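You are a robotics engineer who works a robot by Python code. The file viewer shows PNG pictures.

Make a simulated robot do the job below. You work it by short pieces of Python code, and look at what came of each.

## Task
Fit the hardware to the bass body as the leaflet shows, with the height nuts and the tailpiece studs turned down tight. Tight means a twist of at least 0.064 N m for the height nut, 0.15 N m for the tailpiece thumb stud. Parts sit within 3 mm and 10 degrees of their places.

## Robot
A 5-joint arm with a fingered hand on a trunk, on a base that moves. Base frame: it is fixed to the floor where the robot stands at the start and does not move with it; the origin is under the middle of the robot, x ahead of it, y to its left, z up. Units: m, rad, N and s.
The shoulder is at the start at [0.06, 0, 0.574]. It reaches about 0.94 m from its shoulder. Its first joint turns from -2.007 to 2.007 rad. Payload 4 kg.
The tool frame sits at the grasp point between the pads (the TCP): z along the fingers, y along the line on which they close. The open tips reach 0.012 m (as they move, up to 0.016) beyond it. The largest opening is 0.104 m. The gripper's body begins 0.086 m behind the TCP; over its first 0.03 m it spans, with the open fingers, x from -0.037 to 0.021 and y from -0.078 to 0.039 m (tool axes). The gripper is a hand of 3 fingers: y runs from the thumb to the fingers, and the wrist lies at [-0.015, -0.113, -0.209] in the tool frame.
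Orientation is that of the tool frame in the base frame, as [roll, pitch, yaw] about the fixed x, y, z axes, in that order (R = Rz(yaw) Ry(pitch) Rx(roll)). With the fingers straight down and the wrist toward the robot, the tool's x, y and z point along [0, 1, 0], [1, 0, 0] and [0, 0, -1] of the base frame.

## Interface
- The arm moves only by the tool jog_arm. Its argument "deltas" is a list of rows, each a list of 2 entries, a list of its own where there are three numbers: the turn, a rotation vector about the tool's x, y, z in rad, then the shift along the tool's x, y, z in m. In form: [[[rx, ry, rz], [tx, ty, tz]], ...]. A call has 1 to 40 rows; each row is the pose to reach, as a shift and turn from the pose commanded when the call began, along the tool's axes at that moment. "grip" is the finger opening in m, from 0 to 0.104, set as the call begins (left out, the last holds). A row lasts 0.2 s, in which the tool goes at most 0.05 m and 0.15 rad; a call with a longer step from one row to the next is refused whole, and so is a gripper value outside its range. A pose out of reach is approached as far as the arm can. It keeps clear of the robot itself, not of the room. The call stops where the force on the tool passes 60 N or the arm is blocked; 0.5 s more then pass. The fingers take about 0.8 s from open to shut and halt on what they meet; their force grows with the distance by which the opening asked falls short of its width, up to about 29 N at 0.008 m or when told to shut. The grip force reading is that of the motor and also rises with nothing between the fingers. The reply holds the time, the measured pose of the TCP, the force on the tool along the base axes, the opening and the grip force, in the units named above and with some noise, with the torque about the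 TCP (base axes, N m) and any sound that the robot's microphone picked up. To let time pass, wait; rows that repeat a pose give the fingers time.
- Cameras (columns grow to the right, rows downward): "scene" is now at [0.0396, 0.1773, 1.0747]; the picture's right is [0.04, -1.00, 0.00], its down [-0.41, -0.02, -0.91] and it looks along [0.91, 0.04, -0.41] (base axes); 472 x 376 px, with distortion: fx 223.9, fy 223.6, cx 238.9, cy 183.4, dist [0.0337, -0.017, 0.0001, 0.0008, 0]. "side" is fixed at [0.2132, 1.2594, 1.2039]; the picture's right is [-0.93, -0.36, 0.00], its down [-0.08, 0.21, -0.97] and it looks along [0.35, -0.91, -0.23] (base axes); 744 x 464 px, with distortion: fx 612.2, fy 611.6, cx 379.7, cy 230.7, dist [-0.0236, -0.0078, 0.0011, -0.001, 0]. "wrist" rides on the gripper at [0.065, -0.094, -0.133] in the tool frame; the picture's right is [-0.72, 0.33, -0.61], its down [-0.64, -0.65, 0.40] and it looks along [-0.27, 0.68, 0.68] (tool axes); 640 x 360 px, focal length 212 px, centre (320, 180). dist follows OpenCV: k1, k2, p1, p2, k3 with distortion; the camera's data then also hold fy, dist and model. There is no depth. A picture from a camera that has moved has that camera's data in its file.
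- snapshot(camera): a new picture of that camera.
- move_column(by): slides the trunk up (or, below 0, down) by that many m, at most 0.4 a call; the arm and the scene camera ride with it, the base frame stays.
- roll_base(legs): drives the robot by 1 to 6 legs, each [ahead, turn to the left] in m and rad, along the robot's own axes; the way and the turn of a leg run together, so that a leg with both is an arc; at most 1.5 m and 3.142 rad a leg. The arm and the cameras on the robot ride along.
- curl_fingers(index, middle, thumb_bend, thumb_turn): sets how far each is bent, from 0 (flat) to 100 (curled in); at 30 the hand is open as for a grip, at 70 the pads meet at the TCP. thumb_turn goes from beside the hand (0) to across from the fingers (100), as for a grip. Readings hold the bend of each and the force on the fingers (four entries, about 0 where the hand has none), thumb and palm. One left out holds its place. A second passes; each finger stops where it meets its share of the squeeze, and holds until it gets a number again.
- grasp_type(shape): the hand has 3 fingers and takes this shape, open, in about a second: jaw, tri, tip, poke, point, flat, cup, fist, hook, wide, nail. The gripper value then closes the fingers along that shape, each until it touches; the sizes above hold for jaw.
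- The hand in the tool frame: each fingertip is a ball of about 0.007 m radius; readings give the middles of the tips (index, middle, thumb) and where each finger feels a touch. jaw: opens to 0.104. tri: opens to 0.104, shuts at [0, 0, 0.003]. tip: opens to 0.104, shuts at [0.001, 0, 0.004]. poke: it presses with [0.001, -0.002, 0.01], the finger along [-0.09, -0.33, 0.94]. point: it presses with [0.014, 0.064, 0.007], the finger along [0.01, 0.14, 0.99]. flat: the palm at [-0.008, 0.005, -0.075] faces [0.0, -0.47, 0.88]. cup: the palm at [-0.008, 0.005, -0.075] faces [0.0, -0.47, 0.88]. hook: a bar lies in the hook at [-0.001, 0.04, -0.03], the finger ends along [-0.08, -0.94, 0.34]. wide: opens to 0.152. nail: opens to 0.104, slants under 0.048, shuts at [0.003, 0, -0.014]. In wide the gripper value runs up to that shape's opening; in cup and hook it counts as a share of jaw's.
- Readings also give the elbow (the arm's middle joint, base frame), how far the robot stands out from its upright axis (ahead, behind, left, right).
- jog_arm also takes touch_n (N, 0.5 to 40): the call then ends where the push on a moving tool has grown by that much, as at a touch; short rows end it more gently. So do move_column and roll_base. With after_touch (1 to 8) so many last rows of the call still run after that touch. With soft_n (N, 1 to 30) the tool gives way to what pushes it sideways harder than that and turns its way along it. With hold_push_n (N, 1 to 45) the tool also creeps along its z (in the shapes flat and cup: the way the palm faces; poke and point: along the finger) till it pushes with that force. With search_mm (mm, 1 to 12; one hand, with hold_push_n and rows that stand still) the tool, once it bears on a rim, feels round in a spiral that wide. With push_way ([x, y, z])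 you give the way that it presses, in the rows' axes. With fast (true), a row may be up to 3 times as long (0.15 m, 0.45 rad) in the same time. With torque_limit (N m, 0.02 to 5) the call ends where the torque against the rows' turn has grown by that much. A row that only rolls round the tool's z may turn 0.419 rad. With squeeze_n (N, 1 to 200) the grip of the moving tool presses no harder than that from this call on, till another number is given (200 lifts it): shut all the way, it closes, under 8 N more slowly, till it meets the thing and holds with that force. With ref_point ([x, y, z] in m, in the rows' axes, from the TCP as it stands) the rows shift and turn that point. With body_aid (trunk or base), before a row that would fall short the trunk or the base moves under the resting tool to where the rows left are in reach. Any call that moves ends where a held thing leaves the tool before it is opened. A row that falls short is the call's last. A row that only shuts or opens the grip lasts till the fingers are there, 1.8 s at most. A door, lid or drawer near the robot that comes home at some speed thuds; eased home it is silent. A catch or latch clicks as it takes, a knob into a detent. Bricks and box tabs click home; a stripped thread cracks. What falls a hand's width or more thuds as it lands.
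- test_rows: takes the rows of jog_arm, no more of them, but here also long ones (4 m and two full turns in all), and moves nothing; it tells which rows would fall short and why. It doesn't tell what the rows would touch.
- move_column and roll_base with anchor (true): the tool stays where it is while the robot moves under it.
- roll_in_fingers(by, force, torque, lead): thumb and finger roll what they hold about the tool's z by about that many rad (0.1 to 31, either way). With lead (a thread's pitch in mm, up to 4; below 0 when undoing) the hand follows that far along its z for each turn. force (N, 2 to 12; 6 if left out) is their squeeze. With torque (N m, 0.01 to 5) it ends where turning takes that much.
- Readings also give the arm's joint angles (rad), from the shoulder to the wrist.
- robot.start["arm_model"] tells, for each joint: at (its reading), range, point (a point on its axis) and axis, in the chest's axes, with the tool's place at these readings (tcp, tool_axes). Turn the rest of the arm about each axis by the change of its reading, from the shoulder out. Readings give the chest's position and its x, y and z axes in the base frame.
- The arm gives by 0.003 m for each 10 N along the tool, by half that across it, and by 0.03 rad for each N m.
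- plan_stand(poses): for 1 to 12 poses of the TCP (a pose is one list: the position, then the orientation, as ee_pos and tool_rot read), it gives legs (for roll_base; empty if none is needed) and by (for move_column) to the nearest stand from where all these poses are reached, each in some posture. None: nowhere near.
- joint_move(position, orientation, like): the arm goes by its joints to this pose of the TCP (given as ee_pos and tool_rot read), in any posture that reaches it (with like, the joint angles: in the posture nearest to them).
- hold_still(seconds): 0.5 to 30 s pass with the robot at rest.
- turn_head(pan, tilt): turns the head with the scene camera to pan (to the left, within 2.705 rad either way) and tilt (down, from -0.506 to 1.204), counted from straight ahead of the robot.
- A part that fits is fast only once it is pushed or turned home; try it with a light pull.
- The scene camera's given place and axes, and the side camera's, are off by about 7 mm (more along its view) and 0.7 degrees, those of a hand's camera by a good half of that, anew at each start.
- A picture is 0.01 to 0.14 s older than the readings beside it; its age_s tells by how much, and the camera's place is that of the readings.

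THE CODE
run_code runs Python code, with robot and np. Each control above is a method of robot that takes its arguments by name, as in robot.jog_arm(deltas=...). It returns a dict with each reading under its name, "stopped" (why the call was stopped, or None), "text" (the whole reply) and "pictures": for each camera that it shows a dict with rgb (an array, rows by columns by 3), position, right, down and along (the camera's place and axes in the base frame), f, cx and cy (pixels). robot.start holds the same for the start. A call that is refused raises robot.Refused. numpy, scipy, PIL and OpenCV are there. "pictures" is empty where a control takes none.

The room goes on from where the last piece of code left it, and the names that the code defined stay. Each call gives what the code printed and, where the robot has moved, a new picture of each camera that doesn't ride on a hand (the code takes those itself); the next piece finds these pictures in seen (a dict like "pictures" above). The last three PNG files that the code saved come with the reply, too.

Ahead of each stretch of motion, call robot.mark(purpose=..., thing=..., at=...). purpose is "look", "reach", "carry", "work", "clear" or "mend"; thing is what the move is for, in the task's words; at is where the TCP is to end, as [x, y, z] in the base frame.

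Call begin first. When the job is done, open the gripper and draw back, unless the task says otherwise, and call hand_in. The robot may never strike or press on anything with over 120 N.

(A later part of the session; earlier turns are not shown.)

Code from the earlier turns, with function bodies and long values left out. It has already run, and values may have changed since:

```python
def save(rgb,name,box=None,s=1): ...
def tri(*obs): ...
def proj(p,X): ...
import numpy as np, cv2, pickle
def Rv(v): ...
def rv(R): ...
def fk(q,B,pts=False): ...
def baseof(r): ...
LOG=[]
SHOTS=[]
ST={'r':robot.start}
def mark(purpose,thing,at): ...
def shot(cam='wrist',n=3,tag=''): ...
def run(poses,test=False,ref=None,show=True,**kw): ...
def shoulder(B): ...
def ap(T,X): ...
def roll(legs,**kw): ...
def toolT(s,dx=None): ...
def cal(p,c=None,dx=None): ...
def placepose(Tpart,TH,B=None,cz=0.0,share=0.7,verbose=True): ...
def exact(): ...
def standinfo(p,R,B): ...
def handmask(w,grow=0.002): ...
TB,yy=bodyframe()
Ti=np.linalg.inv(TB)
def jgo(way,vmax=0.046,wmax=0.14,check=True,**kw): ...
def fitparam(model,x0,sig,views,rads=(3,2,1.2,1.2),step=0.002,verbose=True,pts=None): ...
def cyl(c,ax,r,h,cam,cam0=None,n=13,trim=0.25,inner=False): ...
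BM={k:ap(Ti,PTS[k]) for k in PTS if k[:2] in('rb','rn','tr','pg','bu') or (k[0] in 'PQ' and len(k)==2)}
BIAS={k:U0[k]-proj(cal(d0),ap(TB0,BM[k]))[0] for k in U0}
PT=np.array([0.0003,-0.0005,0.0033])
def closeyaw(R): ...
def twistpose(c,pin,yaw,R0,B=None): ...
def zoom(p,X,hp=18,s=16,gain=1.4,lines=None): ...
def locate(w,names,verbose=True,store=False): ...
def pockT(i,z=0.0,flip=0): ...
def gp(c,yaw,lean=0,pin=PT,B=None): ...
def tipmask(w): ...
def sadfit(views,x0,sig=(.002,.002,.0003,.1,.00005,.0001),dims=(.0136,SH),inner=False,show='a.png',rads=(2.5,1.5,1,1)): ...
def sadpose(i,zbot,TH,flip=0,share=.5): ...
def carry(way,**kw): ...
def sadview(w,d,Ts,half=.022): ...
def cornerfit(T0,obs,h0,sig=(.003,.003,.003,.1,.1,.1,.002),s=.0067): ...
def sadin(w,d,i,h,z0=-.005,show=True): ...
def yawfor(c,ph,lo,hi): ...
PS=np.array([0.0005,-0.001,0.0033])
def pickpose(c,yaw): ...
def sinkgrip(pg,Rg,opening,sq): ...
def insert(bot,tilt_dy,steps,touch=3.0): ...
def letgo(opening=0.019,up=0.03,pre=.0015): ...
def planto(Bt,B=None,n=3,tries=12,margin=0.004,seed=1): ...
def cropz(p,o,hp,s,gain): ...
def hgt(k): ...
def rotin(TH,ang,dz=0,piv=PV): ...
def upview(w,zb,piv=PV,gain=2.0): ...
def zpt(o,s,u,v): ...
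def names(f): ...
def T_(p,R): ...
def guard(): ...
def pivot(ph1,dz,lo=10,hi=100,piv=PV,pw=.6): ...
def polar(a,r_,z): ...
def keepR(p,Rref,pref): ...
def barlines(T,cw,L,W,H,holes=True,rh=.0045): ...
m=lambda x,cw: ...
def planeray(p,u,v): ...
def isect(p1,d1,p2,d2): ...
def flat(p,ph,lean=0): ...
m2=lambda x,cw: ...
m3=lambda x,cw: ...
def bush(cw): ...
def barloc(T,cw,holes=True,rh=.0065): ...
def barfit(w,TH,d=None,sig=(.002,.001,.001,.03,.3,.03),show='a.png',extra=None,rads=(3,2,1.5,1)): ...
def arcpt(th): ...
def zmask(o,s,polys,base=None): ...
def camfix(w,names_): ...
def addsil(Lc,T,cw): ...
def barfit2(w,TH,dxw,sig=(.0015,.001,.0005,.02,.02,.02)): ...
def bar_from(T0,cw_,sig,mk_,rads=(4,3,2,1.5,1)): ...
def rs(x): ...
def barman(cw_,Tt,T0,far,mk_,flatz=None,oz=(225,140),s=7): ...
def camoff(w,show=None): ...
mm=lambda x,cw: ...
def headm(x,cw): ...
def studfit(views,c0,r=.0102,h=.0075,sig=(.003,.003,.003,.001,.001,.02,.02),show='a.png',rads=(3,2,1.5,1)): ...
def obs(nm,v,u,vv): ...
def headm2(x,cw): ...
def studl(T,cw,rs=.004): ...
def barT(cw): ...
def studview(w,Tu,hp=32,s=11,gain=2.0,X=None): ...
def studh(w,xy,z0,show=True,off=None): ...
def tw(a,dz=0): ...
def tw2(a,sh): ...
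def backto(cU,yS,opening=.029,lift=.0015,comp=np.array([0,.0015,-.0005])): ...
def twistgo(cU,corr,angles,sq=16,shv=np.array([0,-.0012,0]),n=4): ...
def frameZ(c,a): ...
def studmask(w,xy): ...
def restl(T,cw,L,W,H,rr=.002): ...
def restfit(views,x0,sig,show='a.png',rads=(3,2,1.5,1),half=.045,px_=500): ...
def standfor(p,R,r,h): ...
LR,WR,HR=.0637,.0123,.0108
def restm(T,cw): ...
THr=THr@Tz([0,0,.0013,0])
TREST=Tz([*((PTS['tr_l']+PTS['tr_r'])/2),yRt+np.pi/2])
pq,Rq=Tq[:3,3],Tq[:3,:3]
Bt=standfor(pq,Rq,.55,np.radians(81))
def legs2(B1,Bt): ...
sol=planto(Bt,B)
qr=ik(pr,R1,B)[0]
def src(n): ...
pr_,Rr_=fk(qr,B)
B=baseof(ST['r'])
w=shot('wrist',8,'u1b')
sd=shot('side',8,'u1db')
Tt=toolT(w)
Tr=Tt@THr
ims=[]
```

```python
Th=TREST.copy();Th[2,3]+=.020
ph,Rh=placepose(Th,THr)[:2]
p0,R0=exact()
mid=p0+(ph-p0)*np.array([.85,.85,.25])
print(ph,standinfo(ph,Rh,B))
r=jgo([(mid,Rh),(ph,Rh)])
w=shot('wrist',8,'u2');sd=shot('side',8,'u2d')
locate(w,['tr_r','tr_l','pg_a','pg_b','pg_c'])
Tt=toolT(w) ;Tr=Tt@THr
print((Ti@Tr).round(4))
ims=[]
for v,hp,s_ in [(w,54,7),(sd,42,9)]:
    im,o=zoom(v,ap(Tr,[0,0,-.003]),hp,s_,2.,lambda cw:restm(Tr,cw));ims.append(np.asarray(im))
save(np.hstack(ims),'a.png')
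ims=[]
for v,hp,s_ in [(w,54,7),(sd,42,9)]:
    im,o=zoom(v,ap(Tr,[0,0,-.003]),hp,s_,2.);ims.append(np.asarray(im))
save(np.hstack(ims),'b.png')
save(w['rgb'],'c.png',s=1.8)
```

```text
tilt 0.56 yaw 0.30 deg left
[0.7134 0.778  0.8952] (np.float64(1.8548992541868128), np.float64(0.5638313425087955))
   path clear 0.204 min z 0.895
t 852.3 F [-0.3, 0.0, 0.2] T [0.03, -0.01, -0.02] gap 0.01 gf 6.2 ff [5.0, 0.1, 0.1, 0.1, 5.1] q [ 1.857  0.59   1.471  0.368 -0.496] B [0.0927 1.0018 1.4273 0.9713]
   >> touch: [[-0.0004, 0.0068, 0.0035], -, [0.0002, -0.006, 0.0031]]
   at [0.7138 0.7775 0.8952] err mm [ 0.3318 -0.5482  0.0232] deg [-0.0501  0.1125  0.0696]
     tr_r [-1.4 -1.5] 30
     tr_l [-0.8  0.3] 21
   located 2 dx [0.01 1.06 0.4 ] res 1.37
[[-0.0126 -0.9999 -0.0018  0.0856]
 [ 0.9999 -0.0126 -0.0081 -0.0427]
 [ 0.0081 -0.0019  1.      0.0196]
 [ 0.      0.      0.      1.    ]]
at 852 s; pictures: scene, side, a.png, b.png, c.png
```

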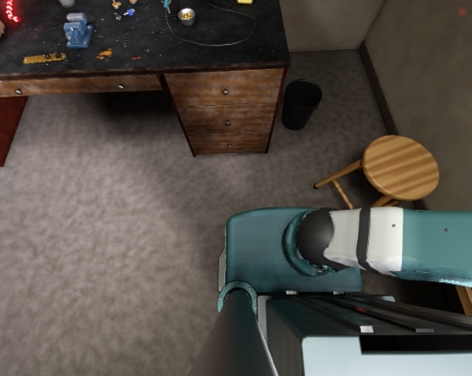

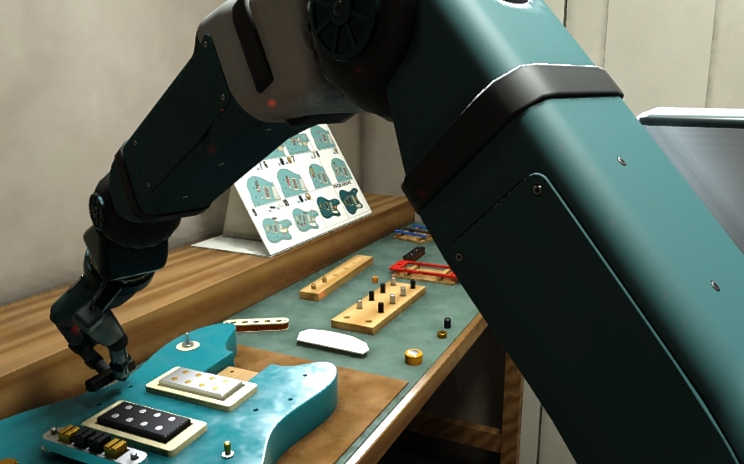

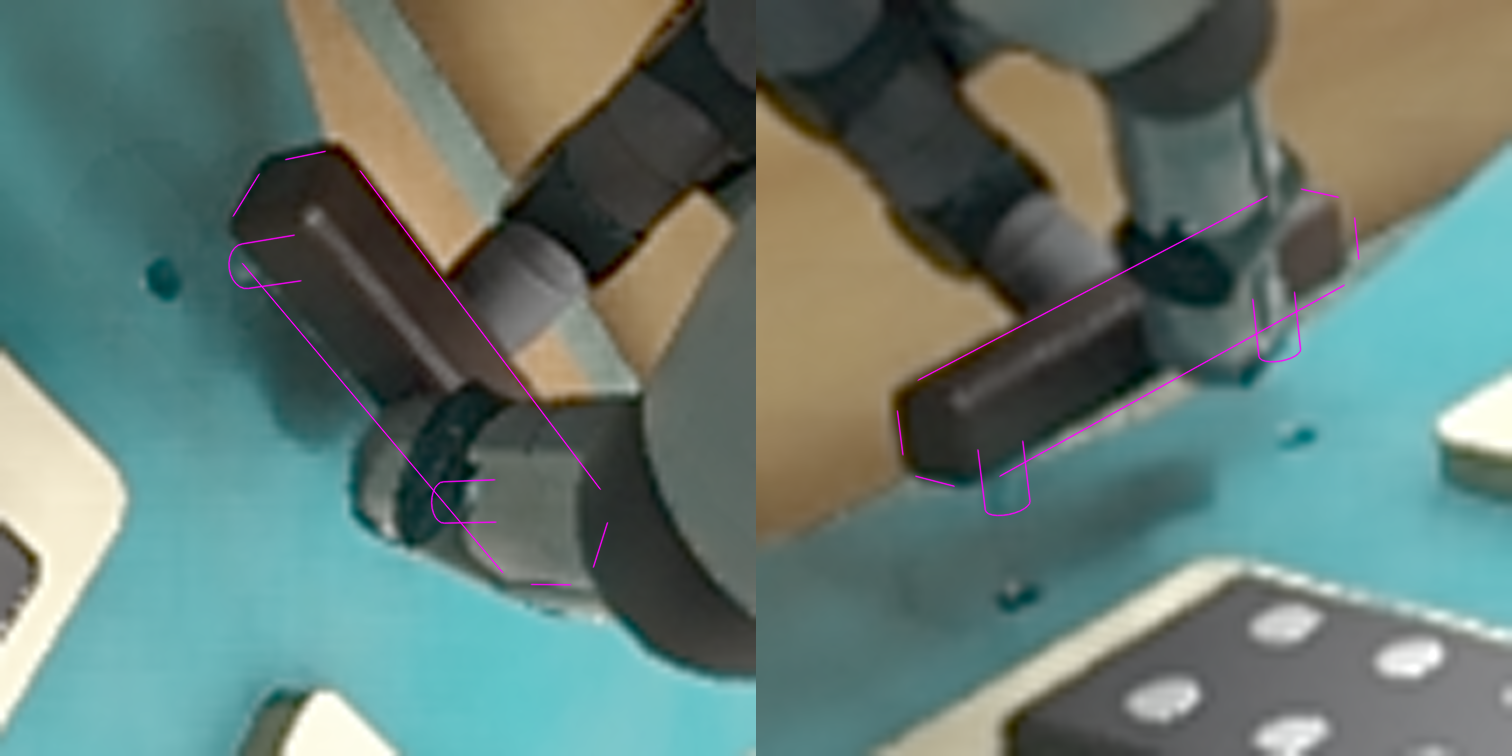

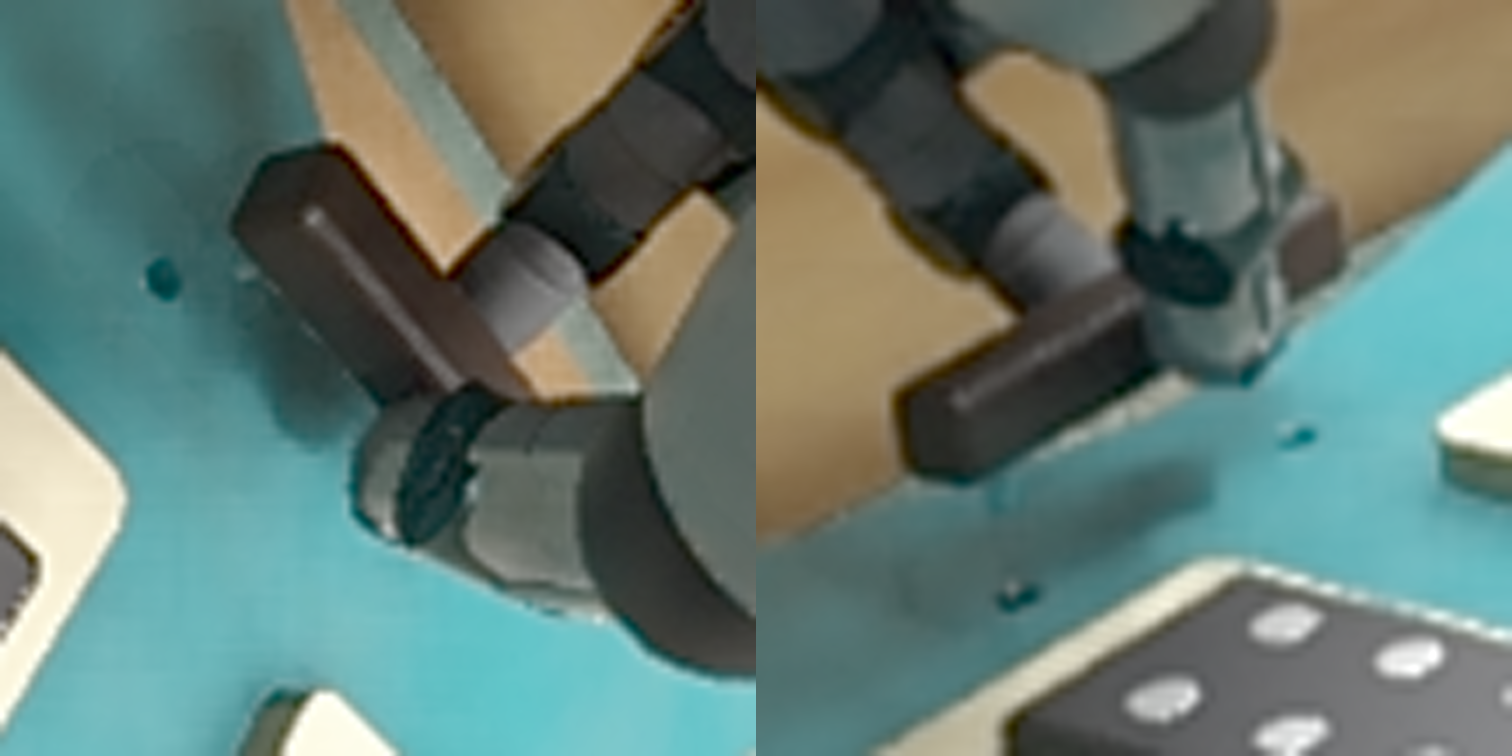

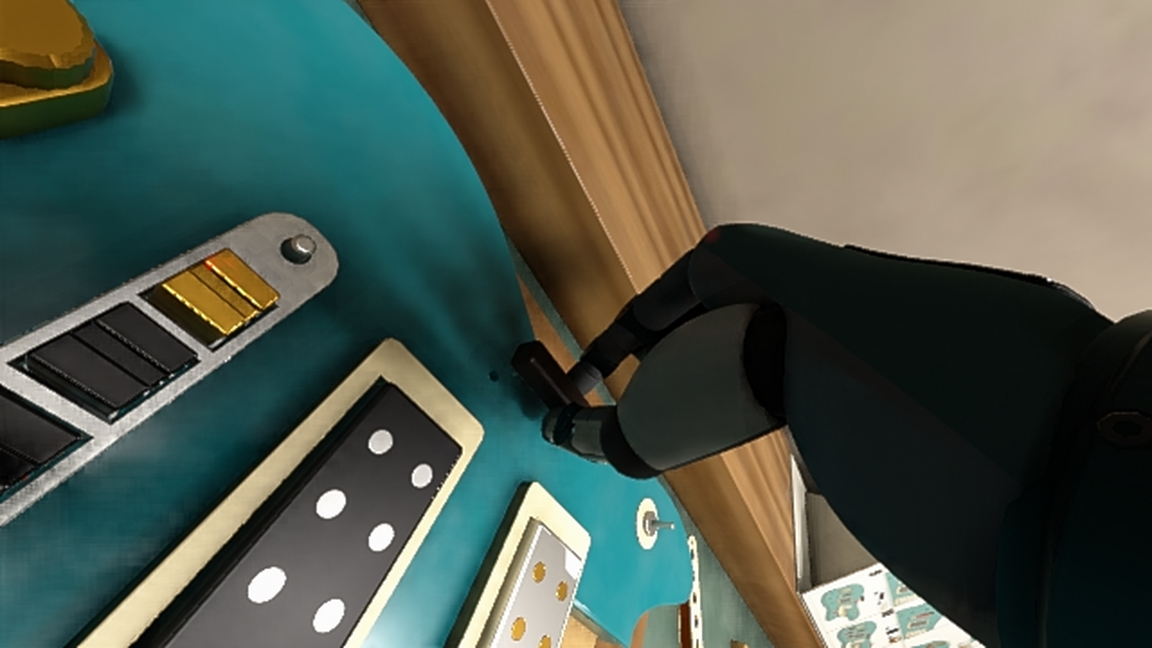

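```python
S={s['tag']:s for s in SHOTS}
w=S['u2'];sd=S['u2d']
print(Ti@toolT(w)@np.r_[PT,1])
ims=[]
hl,hr=ap(TB,BM['tr_l']),ap(TB,BM['tr_r'])
def holes(cw): 
    t=np.linspace(0,2*np.pi,17);return [h+.0025*np.c_[np.cos(t),np.sin(t),0*t] for h in(hl,hr)]
O=[]
for v,X,hp,s_ in [(w,hl+[0,0,.008],16,22),(sd,hl+[0,0,.008],16,22),(sd,hr+[0,0,.008],16,22)]:
    im,o=zoom(v,X,hp,s_,2.,holes);ims.append(np.asarray(im));O.append(o)
save(np.hstack(ims),'a.png');print(O,BIAS)
```

```text
[ 0.0857 -0.0437  0.0273  1.    ]
[(264, 191), (82, 381), (112, 363)] {'tr_l': array([ 0.0995, -0.0044]), 'tr_r': array([0.0494, 0.0429]), 'pg_a': array([0.0511, 0.0356]), 'pg_b': array([0.0169, 0.0494]), 'pg_c': array([ 0.0071, -0.0483]), 'P0': array([-0.792,  0.338]), 'P1': array([-0.9432,  0.4099]), 'P2': array([-0.8911,  0.3206]), 'P3': array([-1.0698,  0.463 ]), 'P4': array([-0.8696,  0.2934]), 'P5': array([-0.8844,  0.3549]), 'P6': array([-0.7949,  0.338 ]), 'P7': array([-0.9808,  0.316 ]), 'Q0': array([-0.1024,  0.2466]), 'Q1': array([-0.4816,  0.3363]), 'Q2': array([-0.4062,  0.2591]), 'Q3': array([-0.4917,  0.3839]), 'Q4': array([-0.3675,  0.1856]), 'Q5': array([-0.4719,  0.4312]), 'Q6': array([-0.4662,  0.1875]), 'Q7': array([-0.6833,  0.2719])}
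at 852 s; pictures: none, as the robot has not moved
```

```python
save(np.hstack(ims),'a.png')
# second: contrast-stretched
def stretch(v,X,hp,s_):
    u,vv=proj(cal(v),X)[0];u0,v0=int(u)-hp,int(vv)-hp
    a=np.asarray(v['rgb'],np.float32)[v0:v0+2*hp,u0:u0+2*hp]
    a=cv2.resize(a,None,fx=s_,fy=s_,interpolation=cv2.INTER_CUBIC)
    lo=np.percentile(a,1,axis=(0,1));hi=np.percentile(a,99,axis=(0,1))
    return np.clip((a-lo)/(hi-lo)*255,0,255).astype(np.uint8),(u0,v0)
save(np.hstack([stretch(v,X,16,16)[0] for v,X in [(w,hl+[0,0,.008]),(sd,hl+[0,0,.008]),(sd,hr+[0,0,.008])]]),'b.png')
```

```text
at 852 s; pictures: b.png
```

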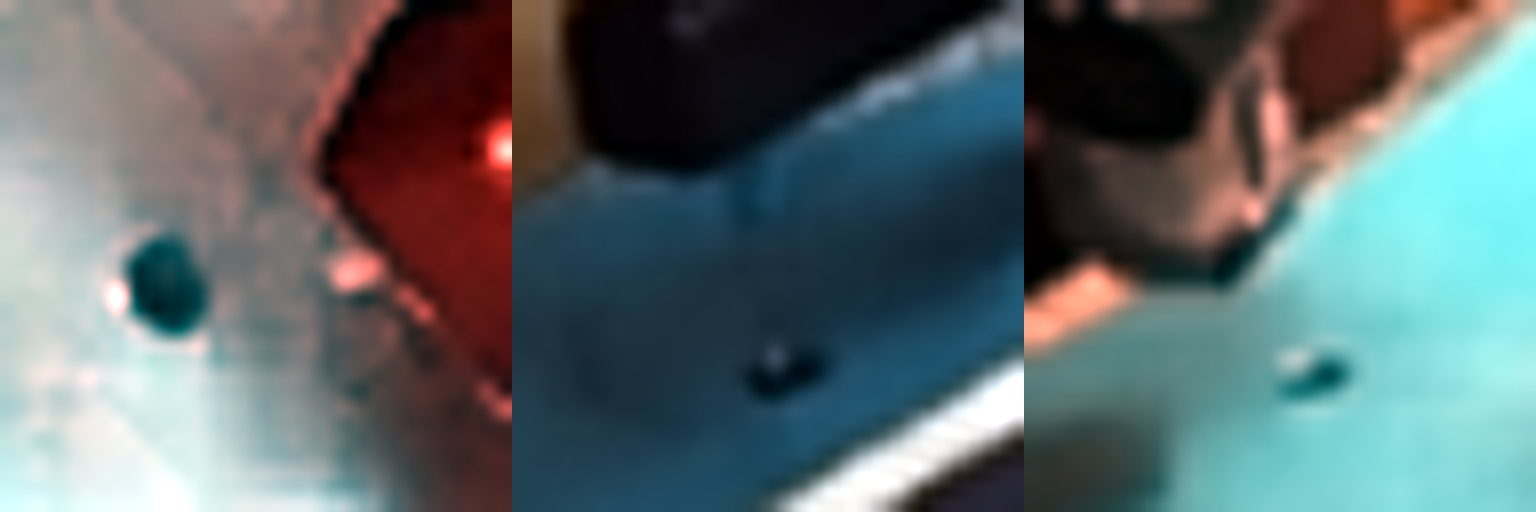

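```python
locate(w,['tr_l'])
def hullsil(T,cw,L,W,H,rr):
    from scipy.spatial import ConvexHull
    th=np.linspace(0,np.pi/2,5);P=[]
    for sx in(-1,1):
        for sy in(-1,1):
            for sz in(0,1):
                c=np.array([sx*(L/2-rr),sy*(W/2-rr),H-rr if sz else rr*.5])
                for a in th:
                    for b in th: P.append(c+np.array([rr*sx*np.cos(a)*np.cos(b),rr*sy*np.sin(a)*np.cos(b),(rr if sz else -rr*.5)*np.sin(b)]))
    return np.array(P)
def silidx(P,c):
    from scipy.spatial import ConvexHull
    d=P.mean(0)-c;d/=np.linalg.norm(d);F=frameZ(c,d);Q=(P-c)@F[:3,:3];return ConvexHull(Q[:,:2]/Q[:,2:]).vertices
def dTx(T,x):
    D=np.eye(4);D[:3,:3]=Rv(x[3:6]);D[:3,3]=x[:3];return T@D
Tr0=toolT(w)@THr
cache={}
def m(x,cw):
    k=tuple(np.round(cw,3));P=hullsil(None,None,*x[6:10])
    if k not in cache:
        P0=hullsil(None,None,LR,WR,HR,.002);i=silidx(P0,ap(np.linalg.inv(Tr0),cw));cache[k]=[(a,b) for a,b in zip(i,np.roll(i,-1)) if np.linalg.norm(P0[a]-P0[b])>.003]
    T=dTx(Tr0,x);return [ap(T,P[[a,b]]) for a,b in cache[k]]
def sidetipmask(sd,w):
    H,W=sd['rgb'].shape[:2];M=np.zeros((H,W),np.uint8);Tt=toolT(w);pc=cal(sd)
    for c in(np.array(w['state']['fingertips'][0]),np.array(w['state']['fingertips'][2])):
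        for k in np.linspace(0,1,8):
            X=ap(Tt,c+k*np.array([0,np.sign(c[1])*.012,-.02]));u=proj(pc,X)[0];cv2.circle(M,tuple(int(round(t)) for t in u),int(.0095*pc['f']/np.linalg.norm(X-pc['position'])+.5),1,-1)
    return M>0
V=[(cal(w),tipmask(w)|handmask(w),1),(cal(sd),sidetipmask(sd,w),1)]
x=fitparam(m,np.array([0,0,0,0,0,0,LR,WR,HR,.002]),[.002,.002,.002,.08,.08,.05,.0005,.0005,.0005,.0003],V,rads=(2.5,2,1.5,1),step=.001)
Tr=dTx(Tr0,x);print((Ti@Tr).round(4),np.degrees(x[3:6]))
for s_ in(1,-1): print('peg tip',(ap(Ti@Tr,[s_*.022,0,-.007])*1e3).round(2))
ims=[]
for v,hp,s_ in [(w,54,7),(sd,42,9)]:
    im,o=zoom(v,ap(Tr,[0,0,-.003]),hp,s_,2.,lambda cw:m(x,cw)+holes(cw)+sum([cyl(ap(Tr,[s*.022,0,0]),Tr[:3,2],.0018,.007,cw)[1:] for s in(-1,1)],[]));ims.append(np.asarray(im))
save(np.hstack(ims),'a.png')
```

```text
tr_l [-0.8  0.3] 21
   located 1 dx [-0.14  0.57 -0.32] res 0.04
   n 131 med px 0.10 x [-0.04 -2.27 -1.67 -1.13 -4.87 21.38 63.76 12.03 11.49  1.91] +- [ 0.27  0.34  0.26 38.86  8.21 10.99  0.45  0.27  0.23  0.27]
[[-0.034  -0.9994 -0.0028  0.0874]
 [ 0.9993 -0.0339 -0.0129 -0.0426]
 [ 0.0128 -0.0032  0.9999  0.0187]
 [ 0.      0.      0.      1.    ]] [-0.0647 -0.2792  1.225 ]
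peg tip [ 86.68 -20.54  11.98]
peg tip [ 88.18 -64.51  11.42]
at 852 s; pictures: a.png
```

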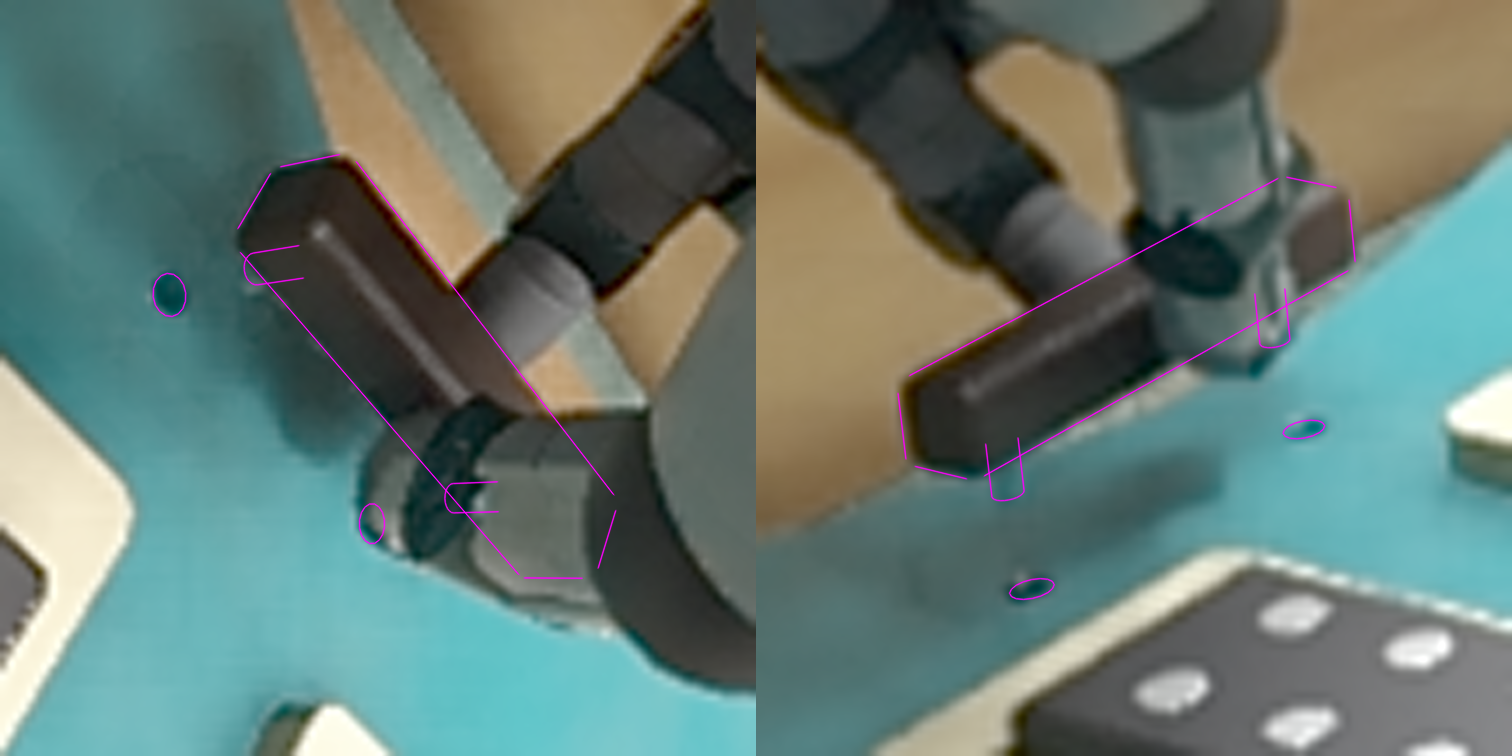

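```python
w1=S['u1b'];d1=S['u1db']
TH2=np.linalg.inv(toolT(w))@Tr
out=[];O=[]
for v,wv in[(w1,w1),(d1,w1),(w,w),(sd,w)]:
    T_1=toolT(wv)@TH2
    im,o=stretch(v,ap(T_1,[.022,0,-.004]),10,18);O.append(o)
    for l in cyl(ap(T_1,[.022,0,0]),T_1[:3,2],.0018,.007,cal(v)['position'])[1:]:
        uv=(proj(cal(v),l)-o+.5)*18-.5;cv2.polylines(im,[uv.round().astype(np.int32)],False,(255,0,255),1)
    out.append(im)
save(np.hstack(out),'a.png');print(O)
```

```text
[(278, 194), (144, 388), (278, 194), (86, 380)]
at 852 s; pictures: a.png
```

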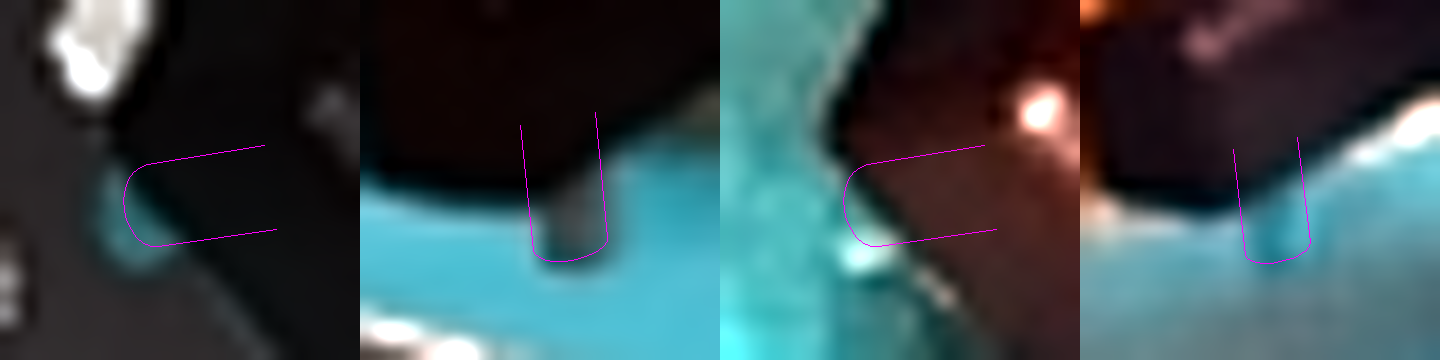

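```python
X0=ap(Tr,[.022,0,-.007])
uw=proj(cal(w),X0)[0]+[-1.3,1.1];us=proj(cal(sd),X0)[0]+[.3,.7]
X,res=tri((cal(w),*uw),(cal(sd),*us));print(ap(Ti,X)*1e3,res)
# refit with the peg tip as an extra observation, by roll
Tn=Tr.copy()
dlt=np.linalg.inv(Tr)@np.r_[X,1];print('tip in part frame',dlt[:3]*1e3)
print(ap(Ti@toolT(w),np.array(w['state']['fingertips'])[[0,2]])*1e3)
print(ap(np.linalg.inv(Tr)@toolT(w),np.array(w['state']['fingertips'])[[0,2]])*1e3)
```

```text
[ 85.3286 -19.9953  11.7675] [0.0002, 0.0002]
tip in part frame [22.5901  1.3374 -7.2184]
[[ 97.333  -42.8006  26.5891]
 [ 73.7329 -43.6967  28.2874]]
[[-0.4178 -9.9344  7.863 ]
 [-0.49   13.6768  9.639 ]]
at 852 s; pictures: none, as the robot has not moved
```

```python
Tr2=dTx(Tr,[.0003,.0012,0,0,0,0])
w0=dict(w);w0['dx']=np.zeros(6)
print(w.get('dx'),ST.get('fix'))
p0,R0=exact();Tex=T_(p0,R0)
THw=np.linalg.inv(Tex)@Tr2     # includes the local offset between the joint model and the body
Th=TREST.copy();Th[2,3]+=.0100
p1,R1=placepose(Th,THw)[:2]
print((p1-p0)*1e3,np.degrees(rv(R1@R0.T)))
mark('carry','thumb rest',p1-[0,0,.006])
r=run([(p0+(p1-p0)*[.8,.8,.4],R1),(p0+(p1-p0)*[1,1,.85],R1),(p1,R1)],ref=(p0,R0))
p,R=exact();print('err',(p-p1)*1e3)
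w=shot('wrist',8,'u3');sd=shot('side',8,'u3d')
Trp=T_(p,R)@THw
for s_ in(1,-1): print('peg tip',(ap(Ti@Trp,[s_*.022,0,-.0072])*1e3).round(2))
ims=[]
locate(w,['tr_l'])
for v,hp,s_ in [(w,40,9),(sd,36,10)]:
    im,o=zoom(v,ap(Trp,[0.008,0,-.003]),hp,s_,2.2,lambda cw:holes(cw)+sum([cyl(ap(Trp,[s*.022,0,0]),Trp[:3,2],.0018,.0072,cw)[1:] for s in(-1,1)],[]));ims.append(np.asarray(im))
save(np.hstack(ims),'a.png')
save(np.hstack([stretch(v,X,14,18)[0] for v,X in [(w,hl+[0,0,.003]),(sd,hl+[0,0,.003]),(sd,hr+[0,0,.003])]]),'b.png')
```

```text
[-0.0001  0.0006 -0.0003 -0.      0.      0.    ] (852.3, (array([0.7143, 0.7774, 0.8955]), array([[ 0.0393,  0.9992, -0.0084],
       [ 0.9497, -0.04  , -0.3106],
       [-0.3107,  0.0042, -0.9505]])))
   tilt 1.42 yaw 0.76 deg left
[-2.0533  0.2933 -8.7104] [ 0.5432 -0.415  -0.8336]
t 853.1 F [-0.2, 0.8, -0.5] T [0.0, 0.0, 0.0] gap 0.01 gf 6.1 ff [5.0, 0.0, 0.0, 0.0, 5.1] q [ 1.859  0.592  1.497  0.333 -0.483] B [0.0926 1.0019 1.4273 0.9713]
   >> touch: [[0.0005, 0.0069, 0.0026], -, [-0.0004, -0.006, 0.0029]]
   err mm [-0.8884  0.0047 -0.5262] rot deg [-0.2861 -0.0397  0.2632]
err [-0.8463  0.2961 -1.1051]
peg tip [ 82.95 -19.73   2.09]
peg tip [ 83.97 -63.71   1.29]
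     tr_l [-1.8  0.4] 11
Traceback (most recent call last):
  File "code305", line 17, in <module>
    locate(w,['tr_l'])
    ~~~~~~^^^^^^^^^^^^
  File "code122", line 3, in locate
    old=ST.get('fix');w['dx']=np.zeros(6);out=_locate(w,names,verbose=verbose,store=store)
                                              ~~~~~~~^^^^^^^^^^^^^^^^^^^^^^^^^^^^^^^^^^^^^
  File "code3", line 19, in proj
    X=np.atleast_2d(np.array(X,float))-np.array(p['position'])
      ~~~~~~~~~~~~~~~~~~~~~~~~~~~~~~~~^~~~~~~~~~~~~~~~~~~~~~~~
ValueError: operands could not be broadcast together with shapes (1,0) (3,)
at 853 s; pictures: scene, side
```

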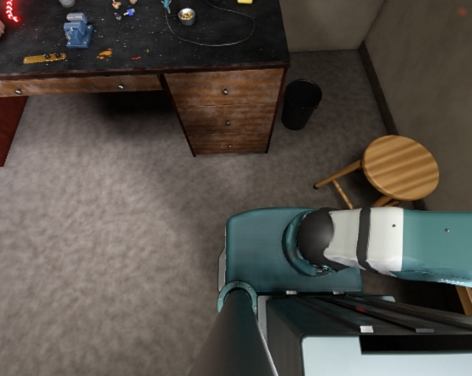

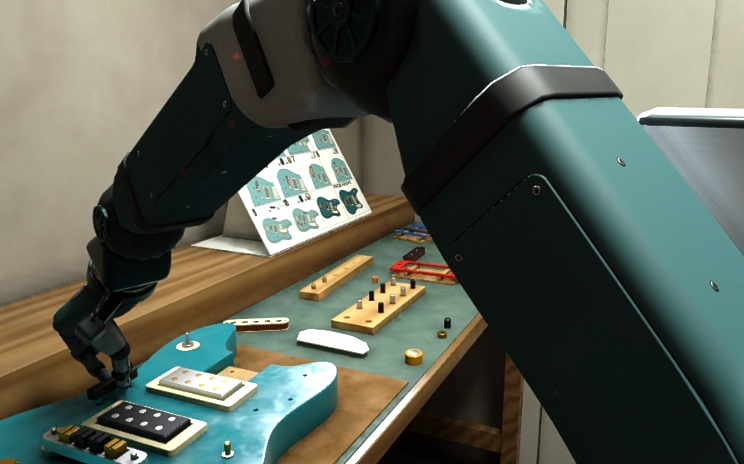

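```python
w['dx']=S['u2']['dx'].copy()
Trp=toolT(w)@np.linalg.inv(toolT(S['u2']))@Tr2
for s_ in(1,-1): print('peg tip',(ap(Ti@Trp,[s_*.022,0,-.0072])*1e3).round(2))
ims=[]
for v,hp,s_ in [(w,40,9),(sd,36,10)]:
    im,o=zoom(v,ap(Trp,[0.008,0,-.003]),hp,s_,2.2,lambda cw:holes(cw)+sum([cyl(ap(Trp,[s*.022,0,0]),Trp[:3,2],.0018,.0072,cw)[1:] for s in(-1,1)],[]));ims.append(np.asarray(im))
save(np.hstack(ims),'a.png')
save(np.hstack([stretch(v,X,14,18)[0] for v,X in [(w,hl+[0,0,.003]),(sd,hl+[0,0,.003]),(sd,hr+[0,0,.003])]]),'b.png')
```

```text
peg tip [ 83.52 -19.77   2.45]
peg tip [ 84.54 -63.75   1.64]
at 853 s; pictures: a.png, b.png
```

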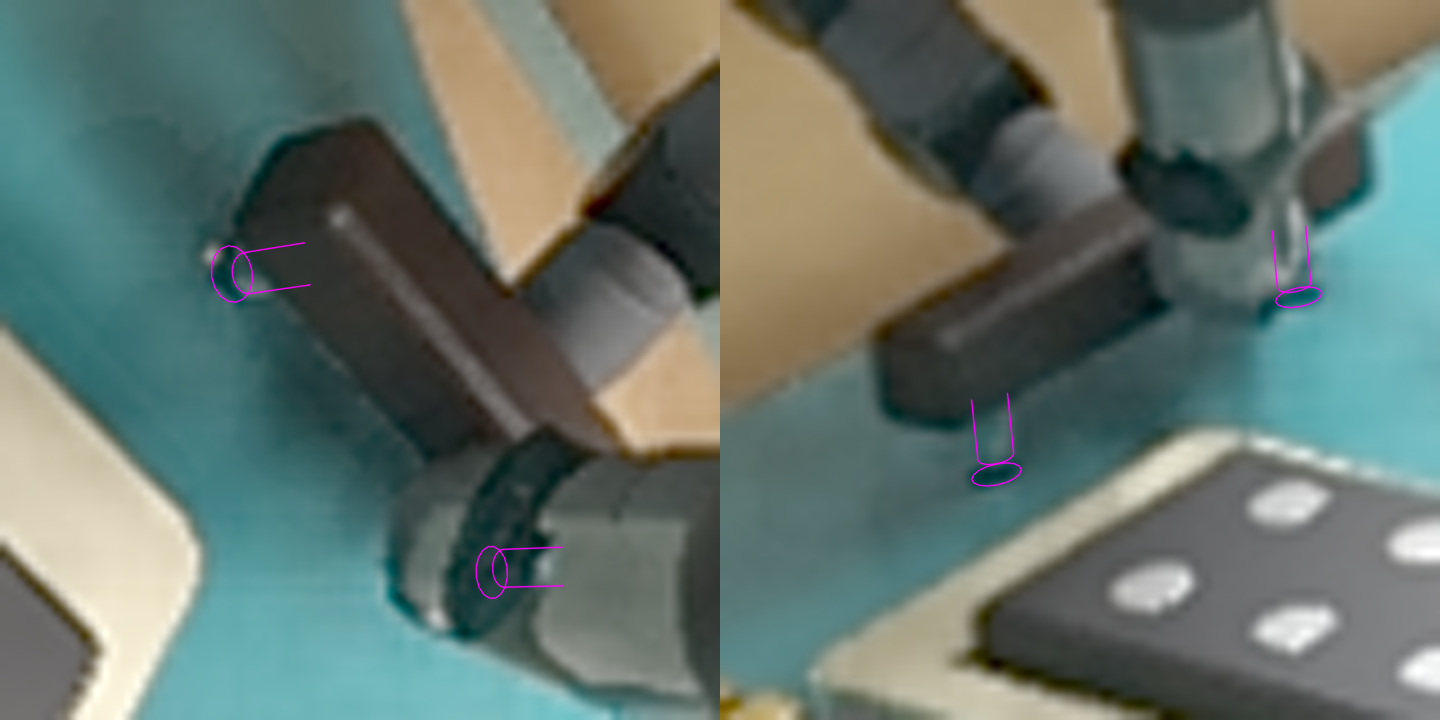

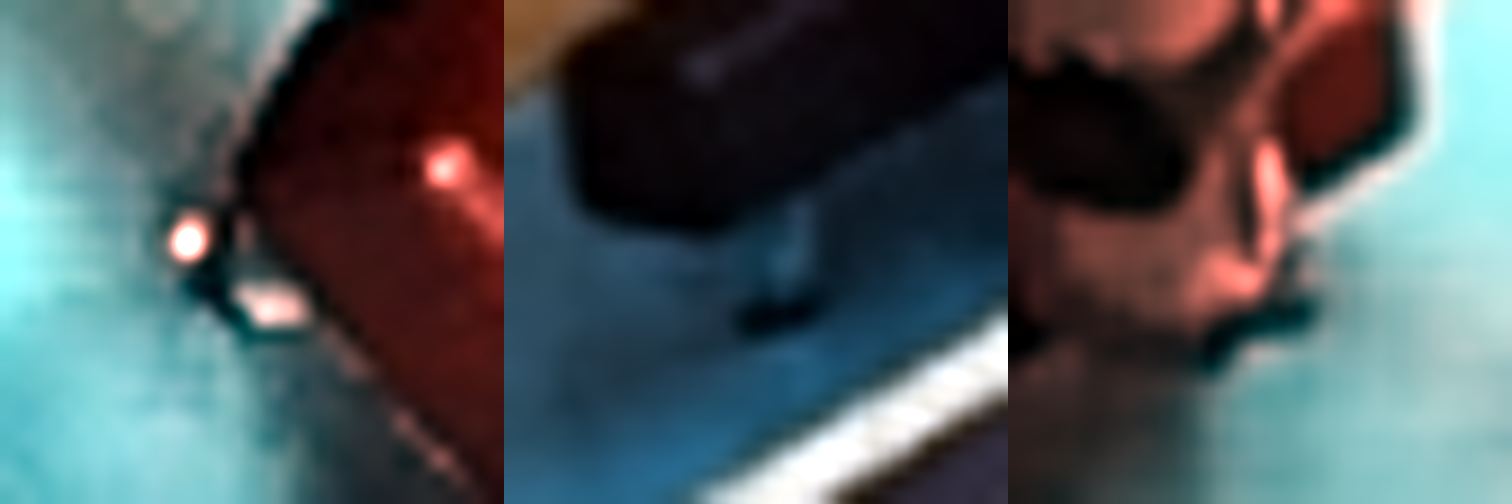

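```python
mark('work','thumb rest',exact()[0]-[0,0,.008])
p0,R0=exact();n0=len(LOG)
r=run([(p0+[.0002,-.0002,-z],R0) for z in(.0015,.003,.0045,.006,.0075,.009)],ref=(p0,R0),touch_n=5,squeeze_n=12)
p,R=exact();print((p-p0)*1e3,r['stopped'])
print([l for l in r['text'].split('\n') if 'heard' in l])
w=shot('wrist',6,'u4');sd=shot('side',6,'u4d');w['dx']=S['u2']['dx'].copy()
Trp=toolT(w)@np.linalg.inv(toolT(S['u2']))@Tr2
for s_ in(1,-1): print('peg tip',(ap(Ti@Trp,[s_*.022,0,-.0072])*1e3).round(2))
ims=[]
for v,hp,s_ in [(w,40,9),(sd,36,10)]:
    im,o=zoom(v,ap(Trp,[0.008,0,-.003]),hp,s_,2.2,lambda cw:holes(cw)+[ap(Trp,l) for l in []]);ims.append(np.asarray(im))
save(np.hstack(ims),'a.png')
```

```text
t 854.9 F [0.4, 0.6, 1.4] T [0.0, -0.01, -0.06] gap 0.0098 gf 12.9 ff [11.0, 0.0, 0.1, 0.1, 10.6] q [ 1.859  0.599  1.501  0.319 -0.482] B [0.0925 1.002  1.4274 0.9712]
   >> touch: [[0.0019, 0.0075, 0.0038], -, [0.0, -0.0053, 0.0032]] | stopped in row 6: the force on the tool changed by as much as was asked; the commanded pose now lies on the row's line, as far along as the tool got
   err mm [-0.8421 -0.5914  6.7789] rot deg [-0.0024 -0.318  -0.075 ]
[ 0.3573 -1.1793 -3.0737] stopped in row 6: the force on the tool changed by as much as was asked; the commanded pose now lies on the row's line, as far along as the tool got
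[]
peg tip [ 83.51 -20.89  -0.99]
peg tip [ 84.44 -64.88  -1.77]
at 855 s; pictures: scene, side, a.png
```

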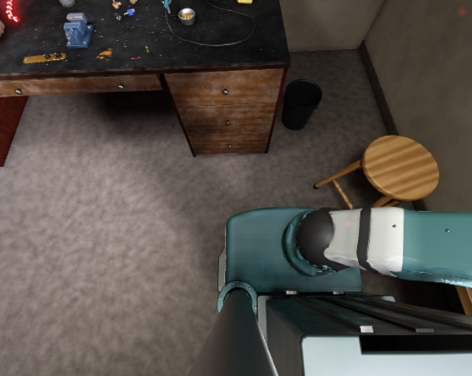

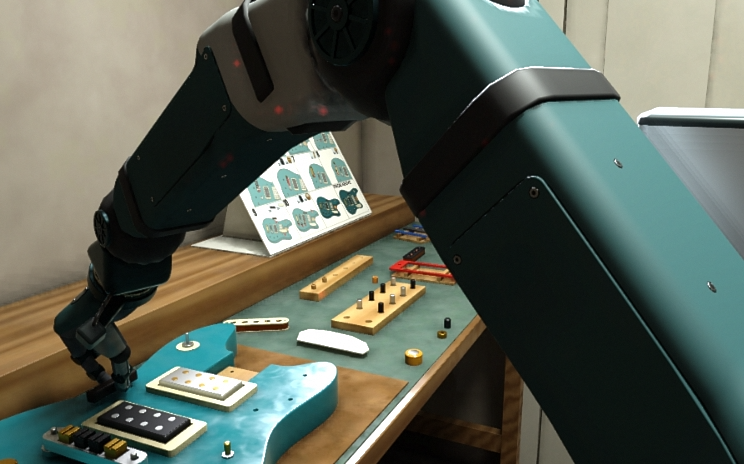

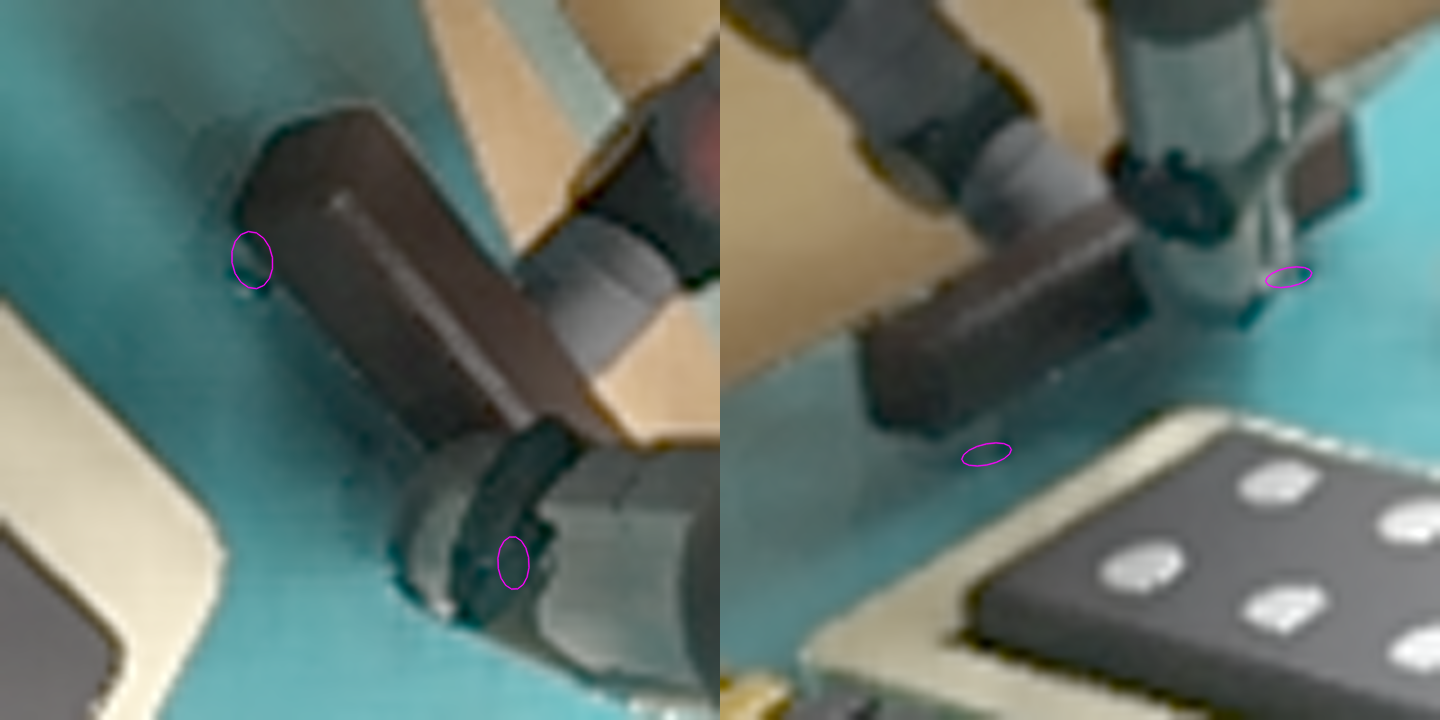

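```python
p0,R0=exact()
r=run([(p0+[0,0.0001*k,-z],R0) for k,z in enumerate((.0005,.002,.004,.006,.008,.010,.012,.014,.016))],ref=(p0,R0),touch_n=20,squeeze_n=24)
p,R=exact();print((p-p0)*1e3,r['stopped'])
print([l for l in r['text'].split('\n') if 'heard' in l])
w=shot('wrist',6,'u5');sd=shot('side',6,'u5d');w['dx']=S['u2']['dx'].copy()
Trp=toolT(w)@np.linalg.inv(toolT(S['u2']))@Tr2
for s_ in(1,-1): print('bottom',(ap(Ti@Trp,[s_*.022,0,0])*1e3).round(2))
def restsil(T,cw):
    P=hullsil(None,None,.0638,.012,.0115,.002);i=silidx(P,ap(np.linalg.inv(T),cw));return [ap(T,P[np.r_[i,i[0]]])]
ims=[]
for v,hp,s_ in [(w,40,9),(sd,36,10)]:
    im,o=zoom(v,ap(Trp,[0.008,0,.003]),hp,s_,2.2,lambda cw:restsil(TREST,cw));ims.append(np.asarray(im))
save(np.hstack(ims),'a.png')
```

```text
t 856.9 F [-0.1, -1.8, 16.9] T [-0.01, -0.13, 0.03] gap 0.0081 gf 24.4 ff [32.5, 0.0, 0.0, 0.1, 24.8] q [ 1.859  0.606  1.511  0.297 -0.469] B [0.0913 1.0023 1.4271 0.9719]
   >> touch: [[0.001, 0.0082, 0.0062], -, [-0.0009, -0.0047, 0.003]]
   err mm [-0.3994  0.0879 10.5526] rot deg [ 0.1678 -0.5387 -0.4768]
[-0.1688  1.1406 -6.3617] None
[]
bottom [ 83.48 -19.83  -0.03]
bottom [ 84.01 -63.82  -1.03]
at 857 s; pictures: scene, side, a.png
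```

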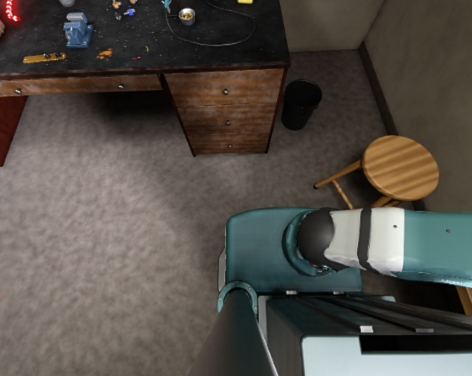

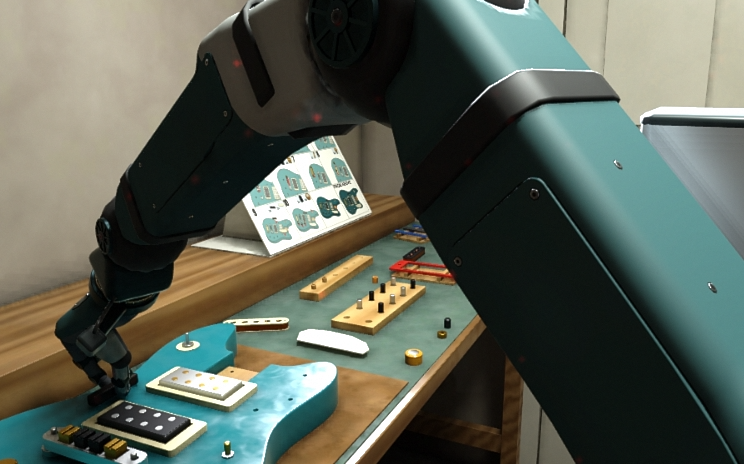

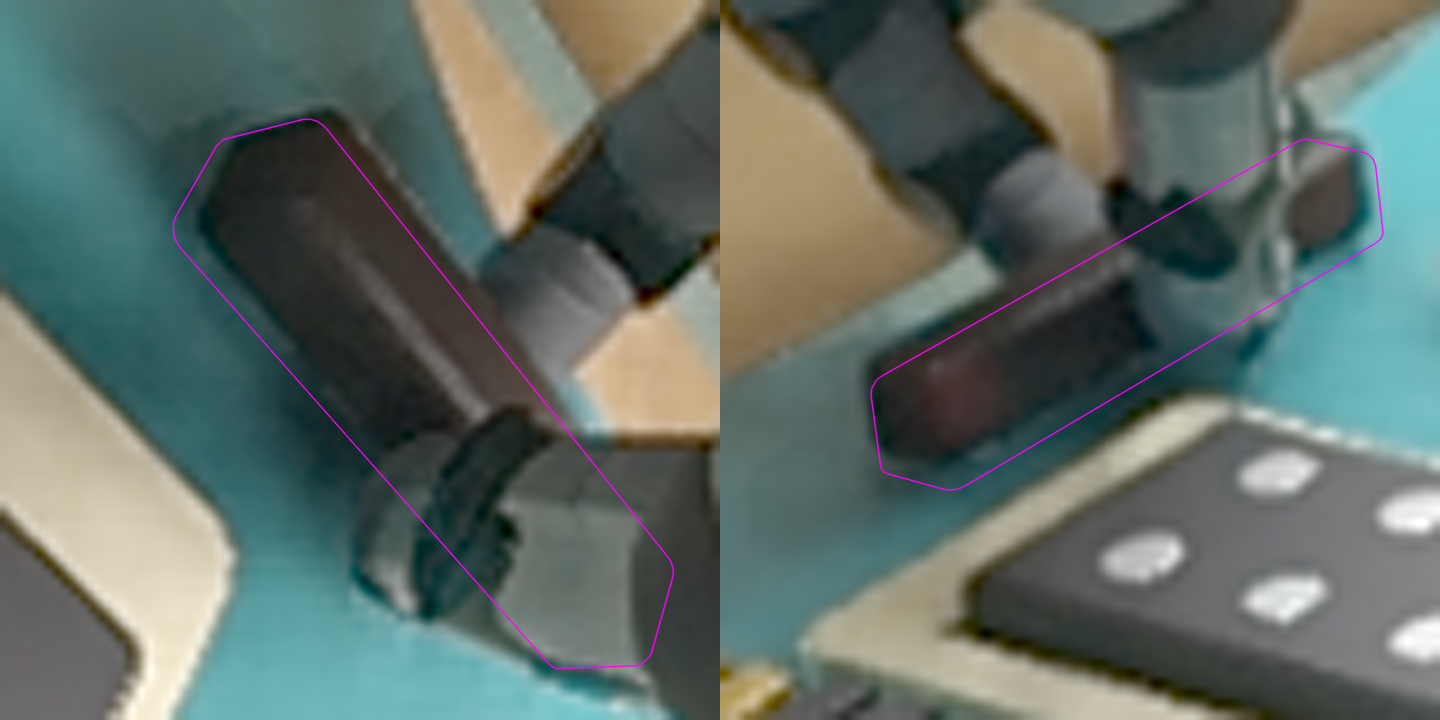

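```python
pc_=p0+[0,.0008,-.016]
p,R=exact();print(pc_,p)
ctr=ap(TREST,[0,0,0])
ptop,Rtop=twistpose(ctr+[0,0,.0275],PS,closeyaw(R0),R0)[:2]
print(ptop,ptop-p0)
mark('work','thumb rest',ptop-[0,0,.008])
r=run([(p0+[0,0,-.010],R0),(p0+[0,0,-.005],R0),(p0+[0,0,-.001],R0),(p0+(ptop-p0)*.7,Rtop),(ptop,Rtop)],ref=(pc_,R0),grip=.02,squeeze_n=20)
p,R=exact();print('err',(p-ptop)*1e3)
w=shot('wrist',6,'u6');sd=shot('side',6,'u6d');w['dx']=S['u2']['dx'].copy()
ims=[]
for v,hp,s_ in [(w,40,9),(sd,36,10)]:
    im,o=zoom(v,ap(TREST,[0.0,0,.008]),hp,s_,2.2,lambda cw:restsil(TREST,cw));ims.append(np.asarray(im))
save(np.hstack(ims),'a.png')
```

```text
[0.7118 0.7776 0.8666] [0.7116 0.778  0.8763]
[0.7139 0.7787 0.8951] [0.0021 0.0019 0.0124]
t 858.4 F [-1.1, -0.6, -0.2] T [0.01, 0.0, -0.04] gap 0.02 gf 0.0 ff [0.0, 0.0, 0.1, 0.1, 0.0] q [ 1.855  0.585  1.484  0.358 -0.469] B [0.0929 1.0036 1.4274 0.9708]
   err mm [ 0.8303  2.064  -0.6961] rot deg [ 0.3856  0.214  -0.2641]
err [-0.1917  1.8082 -0.9879]
at 858 s; pictures: scene, side, a.png
```

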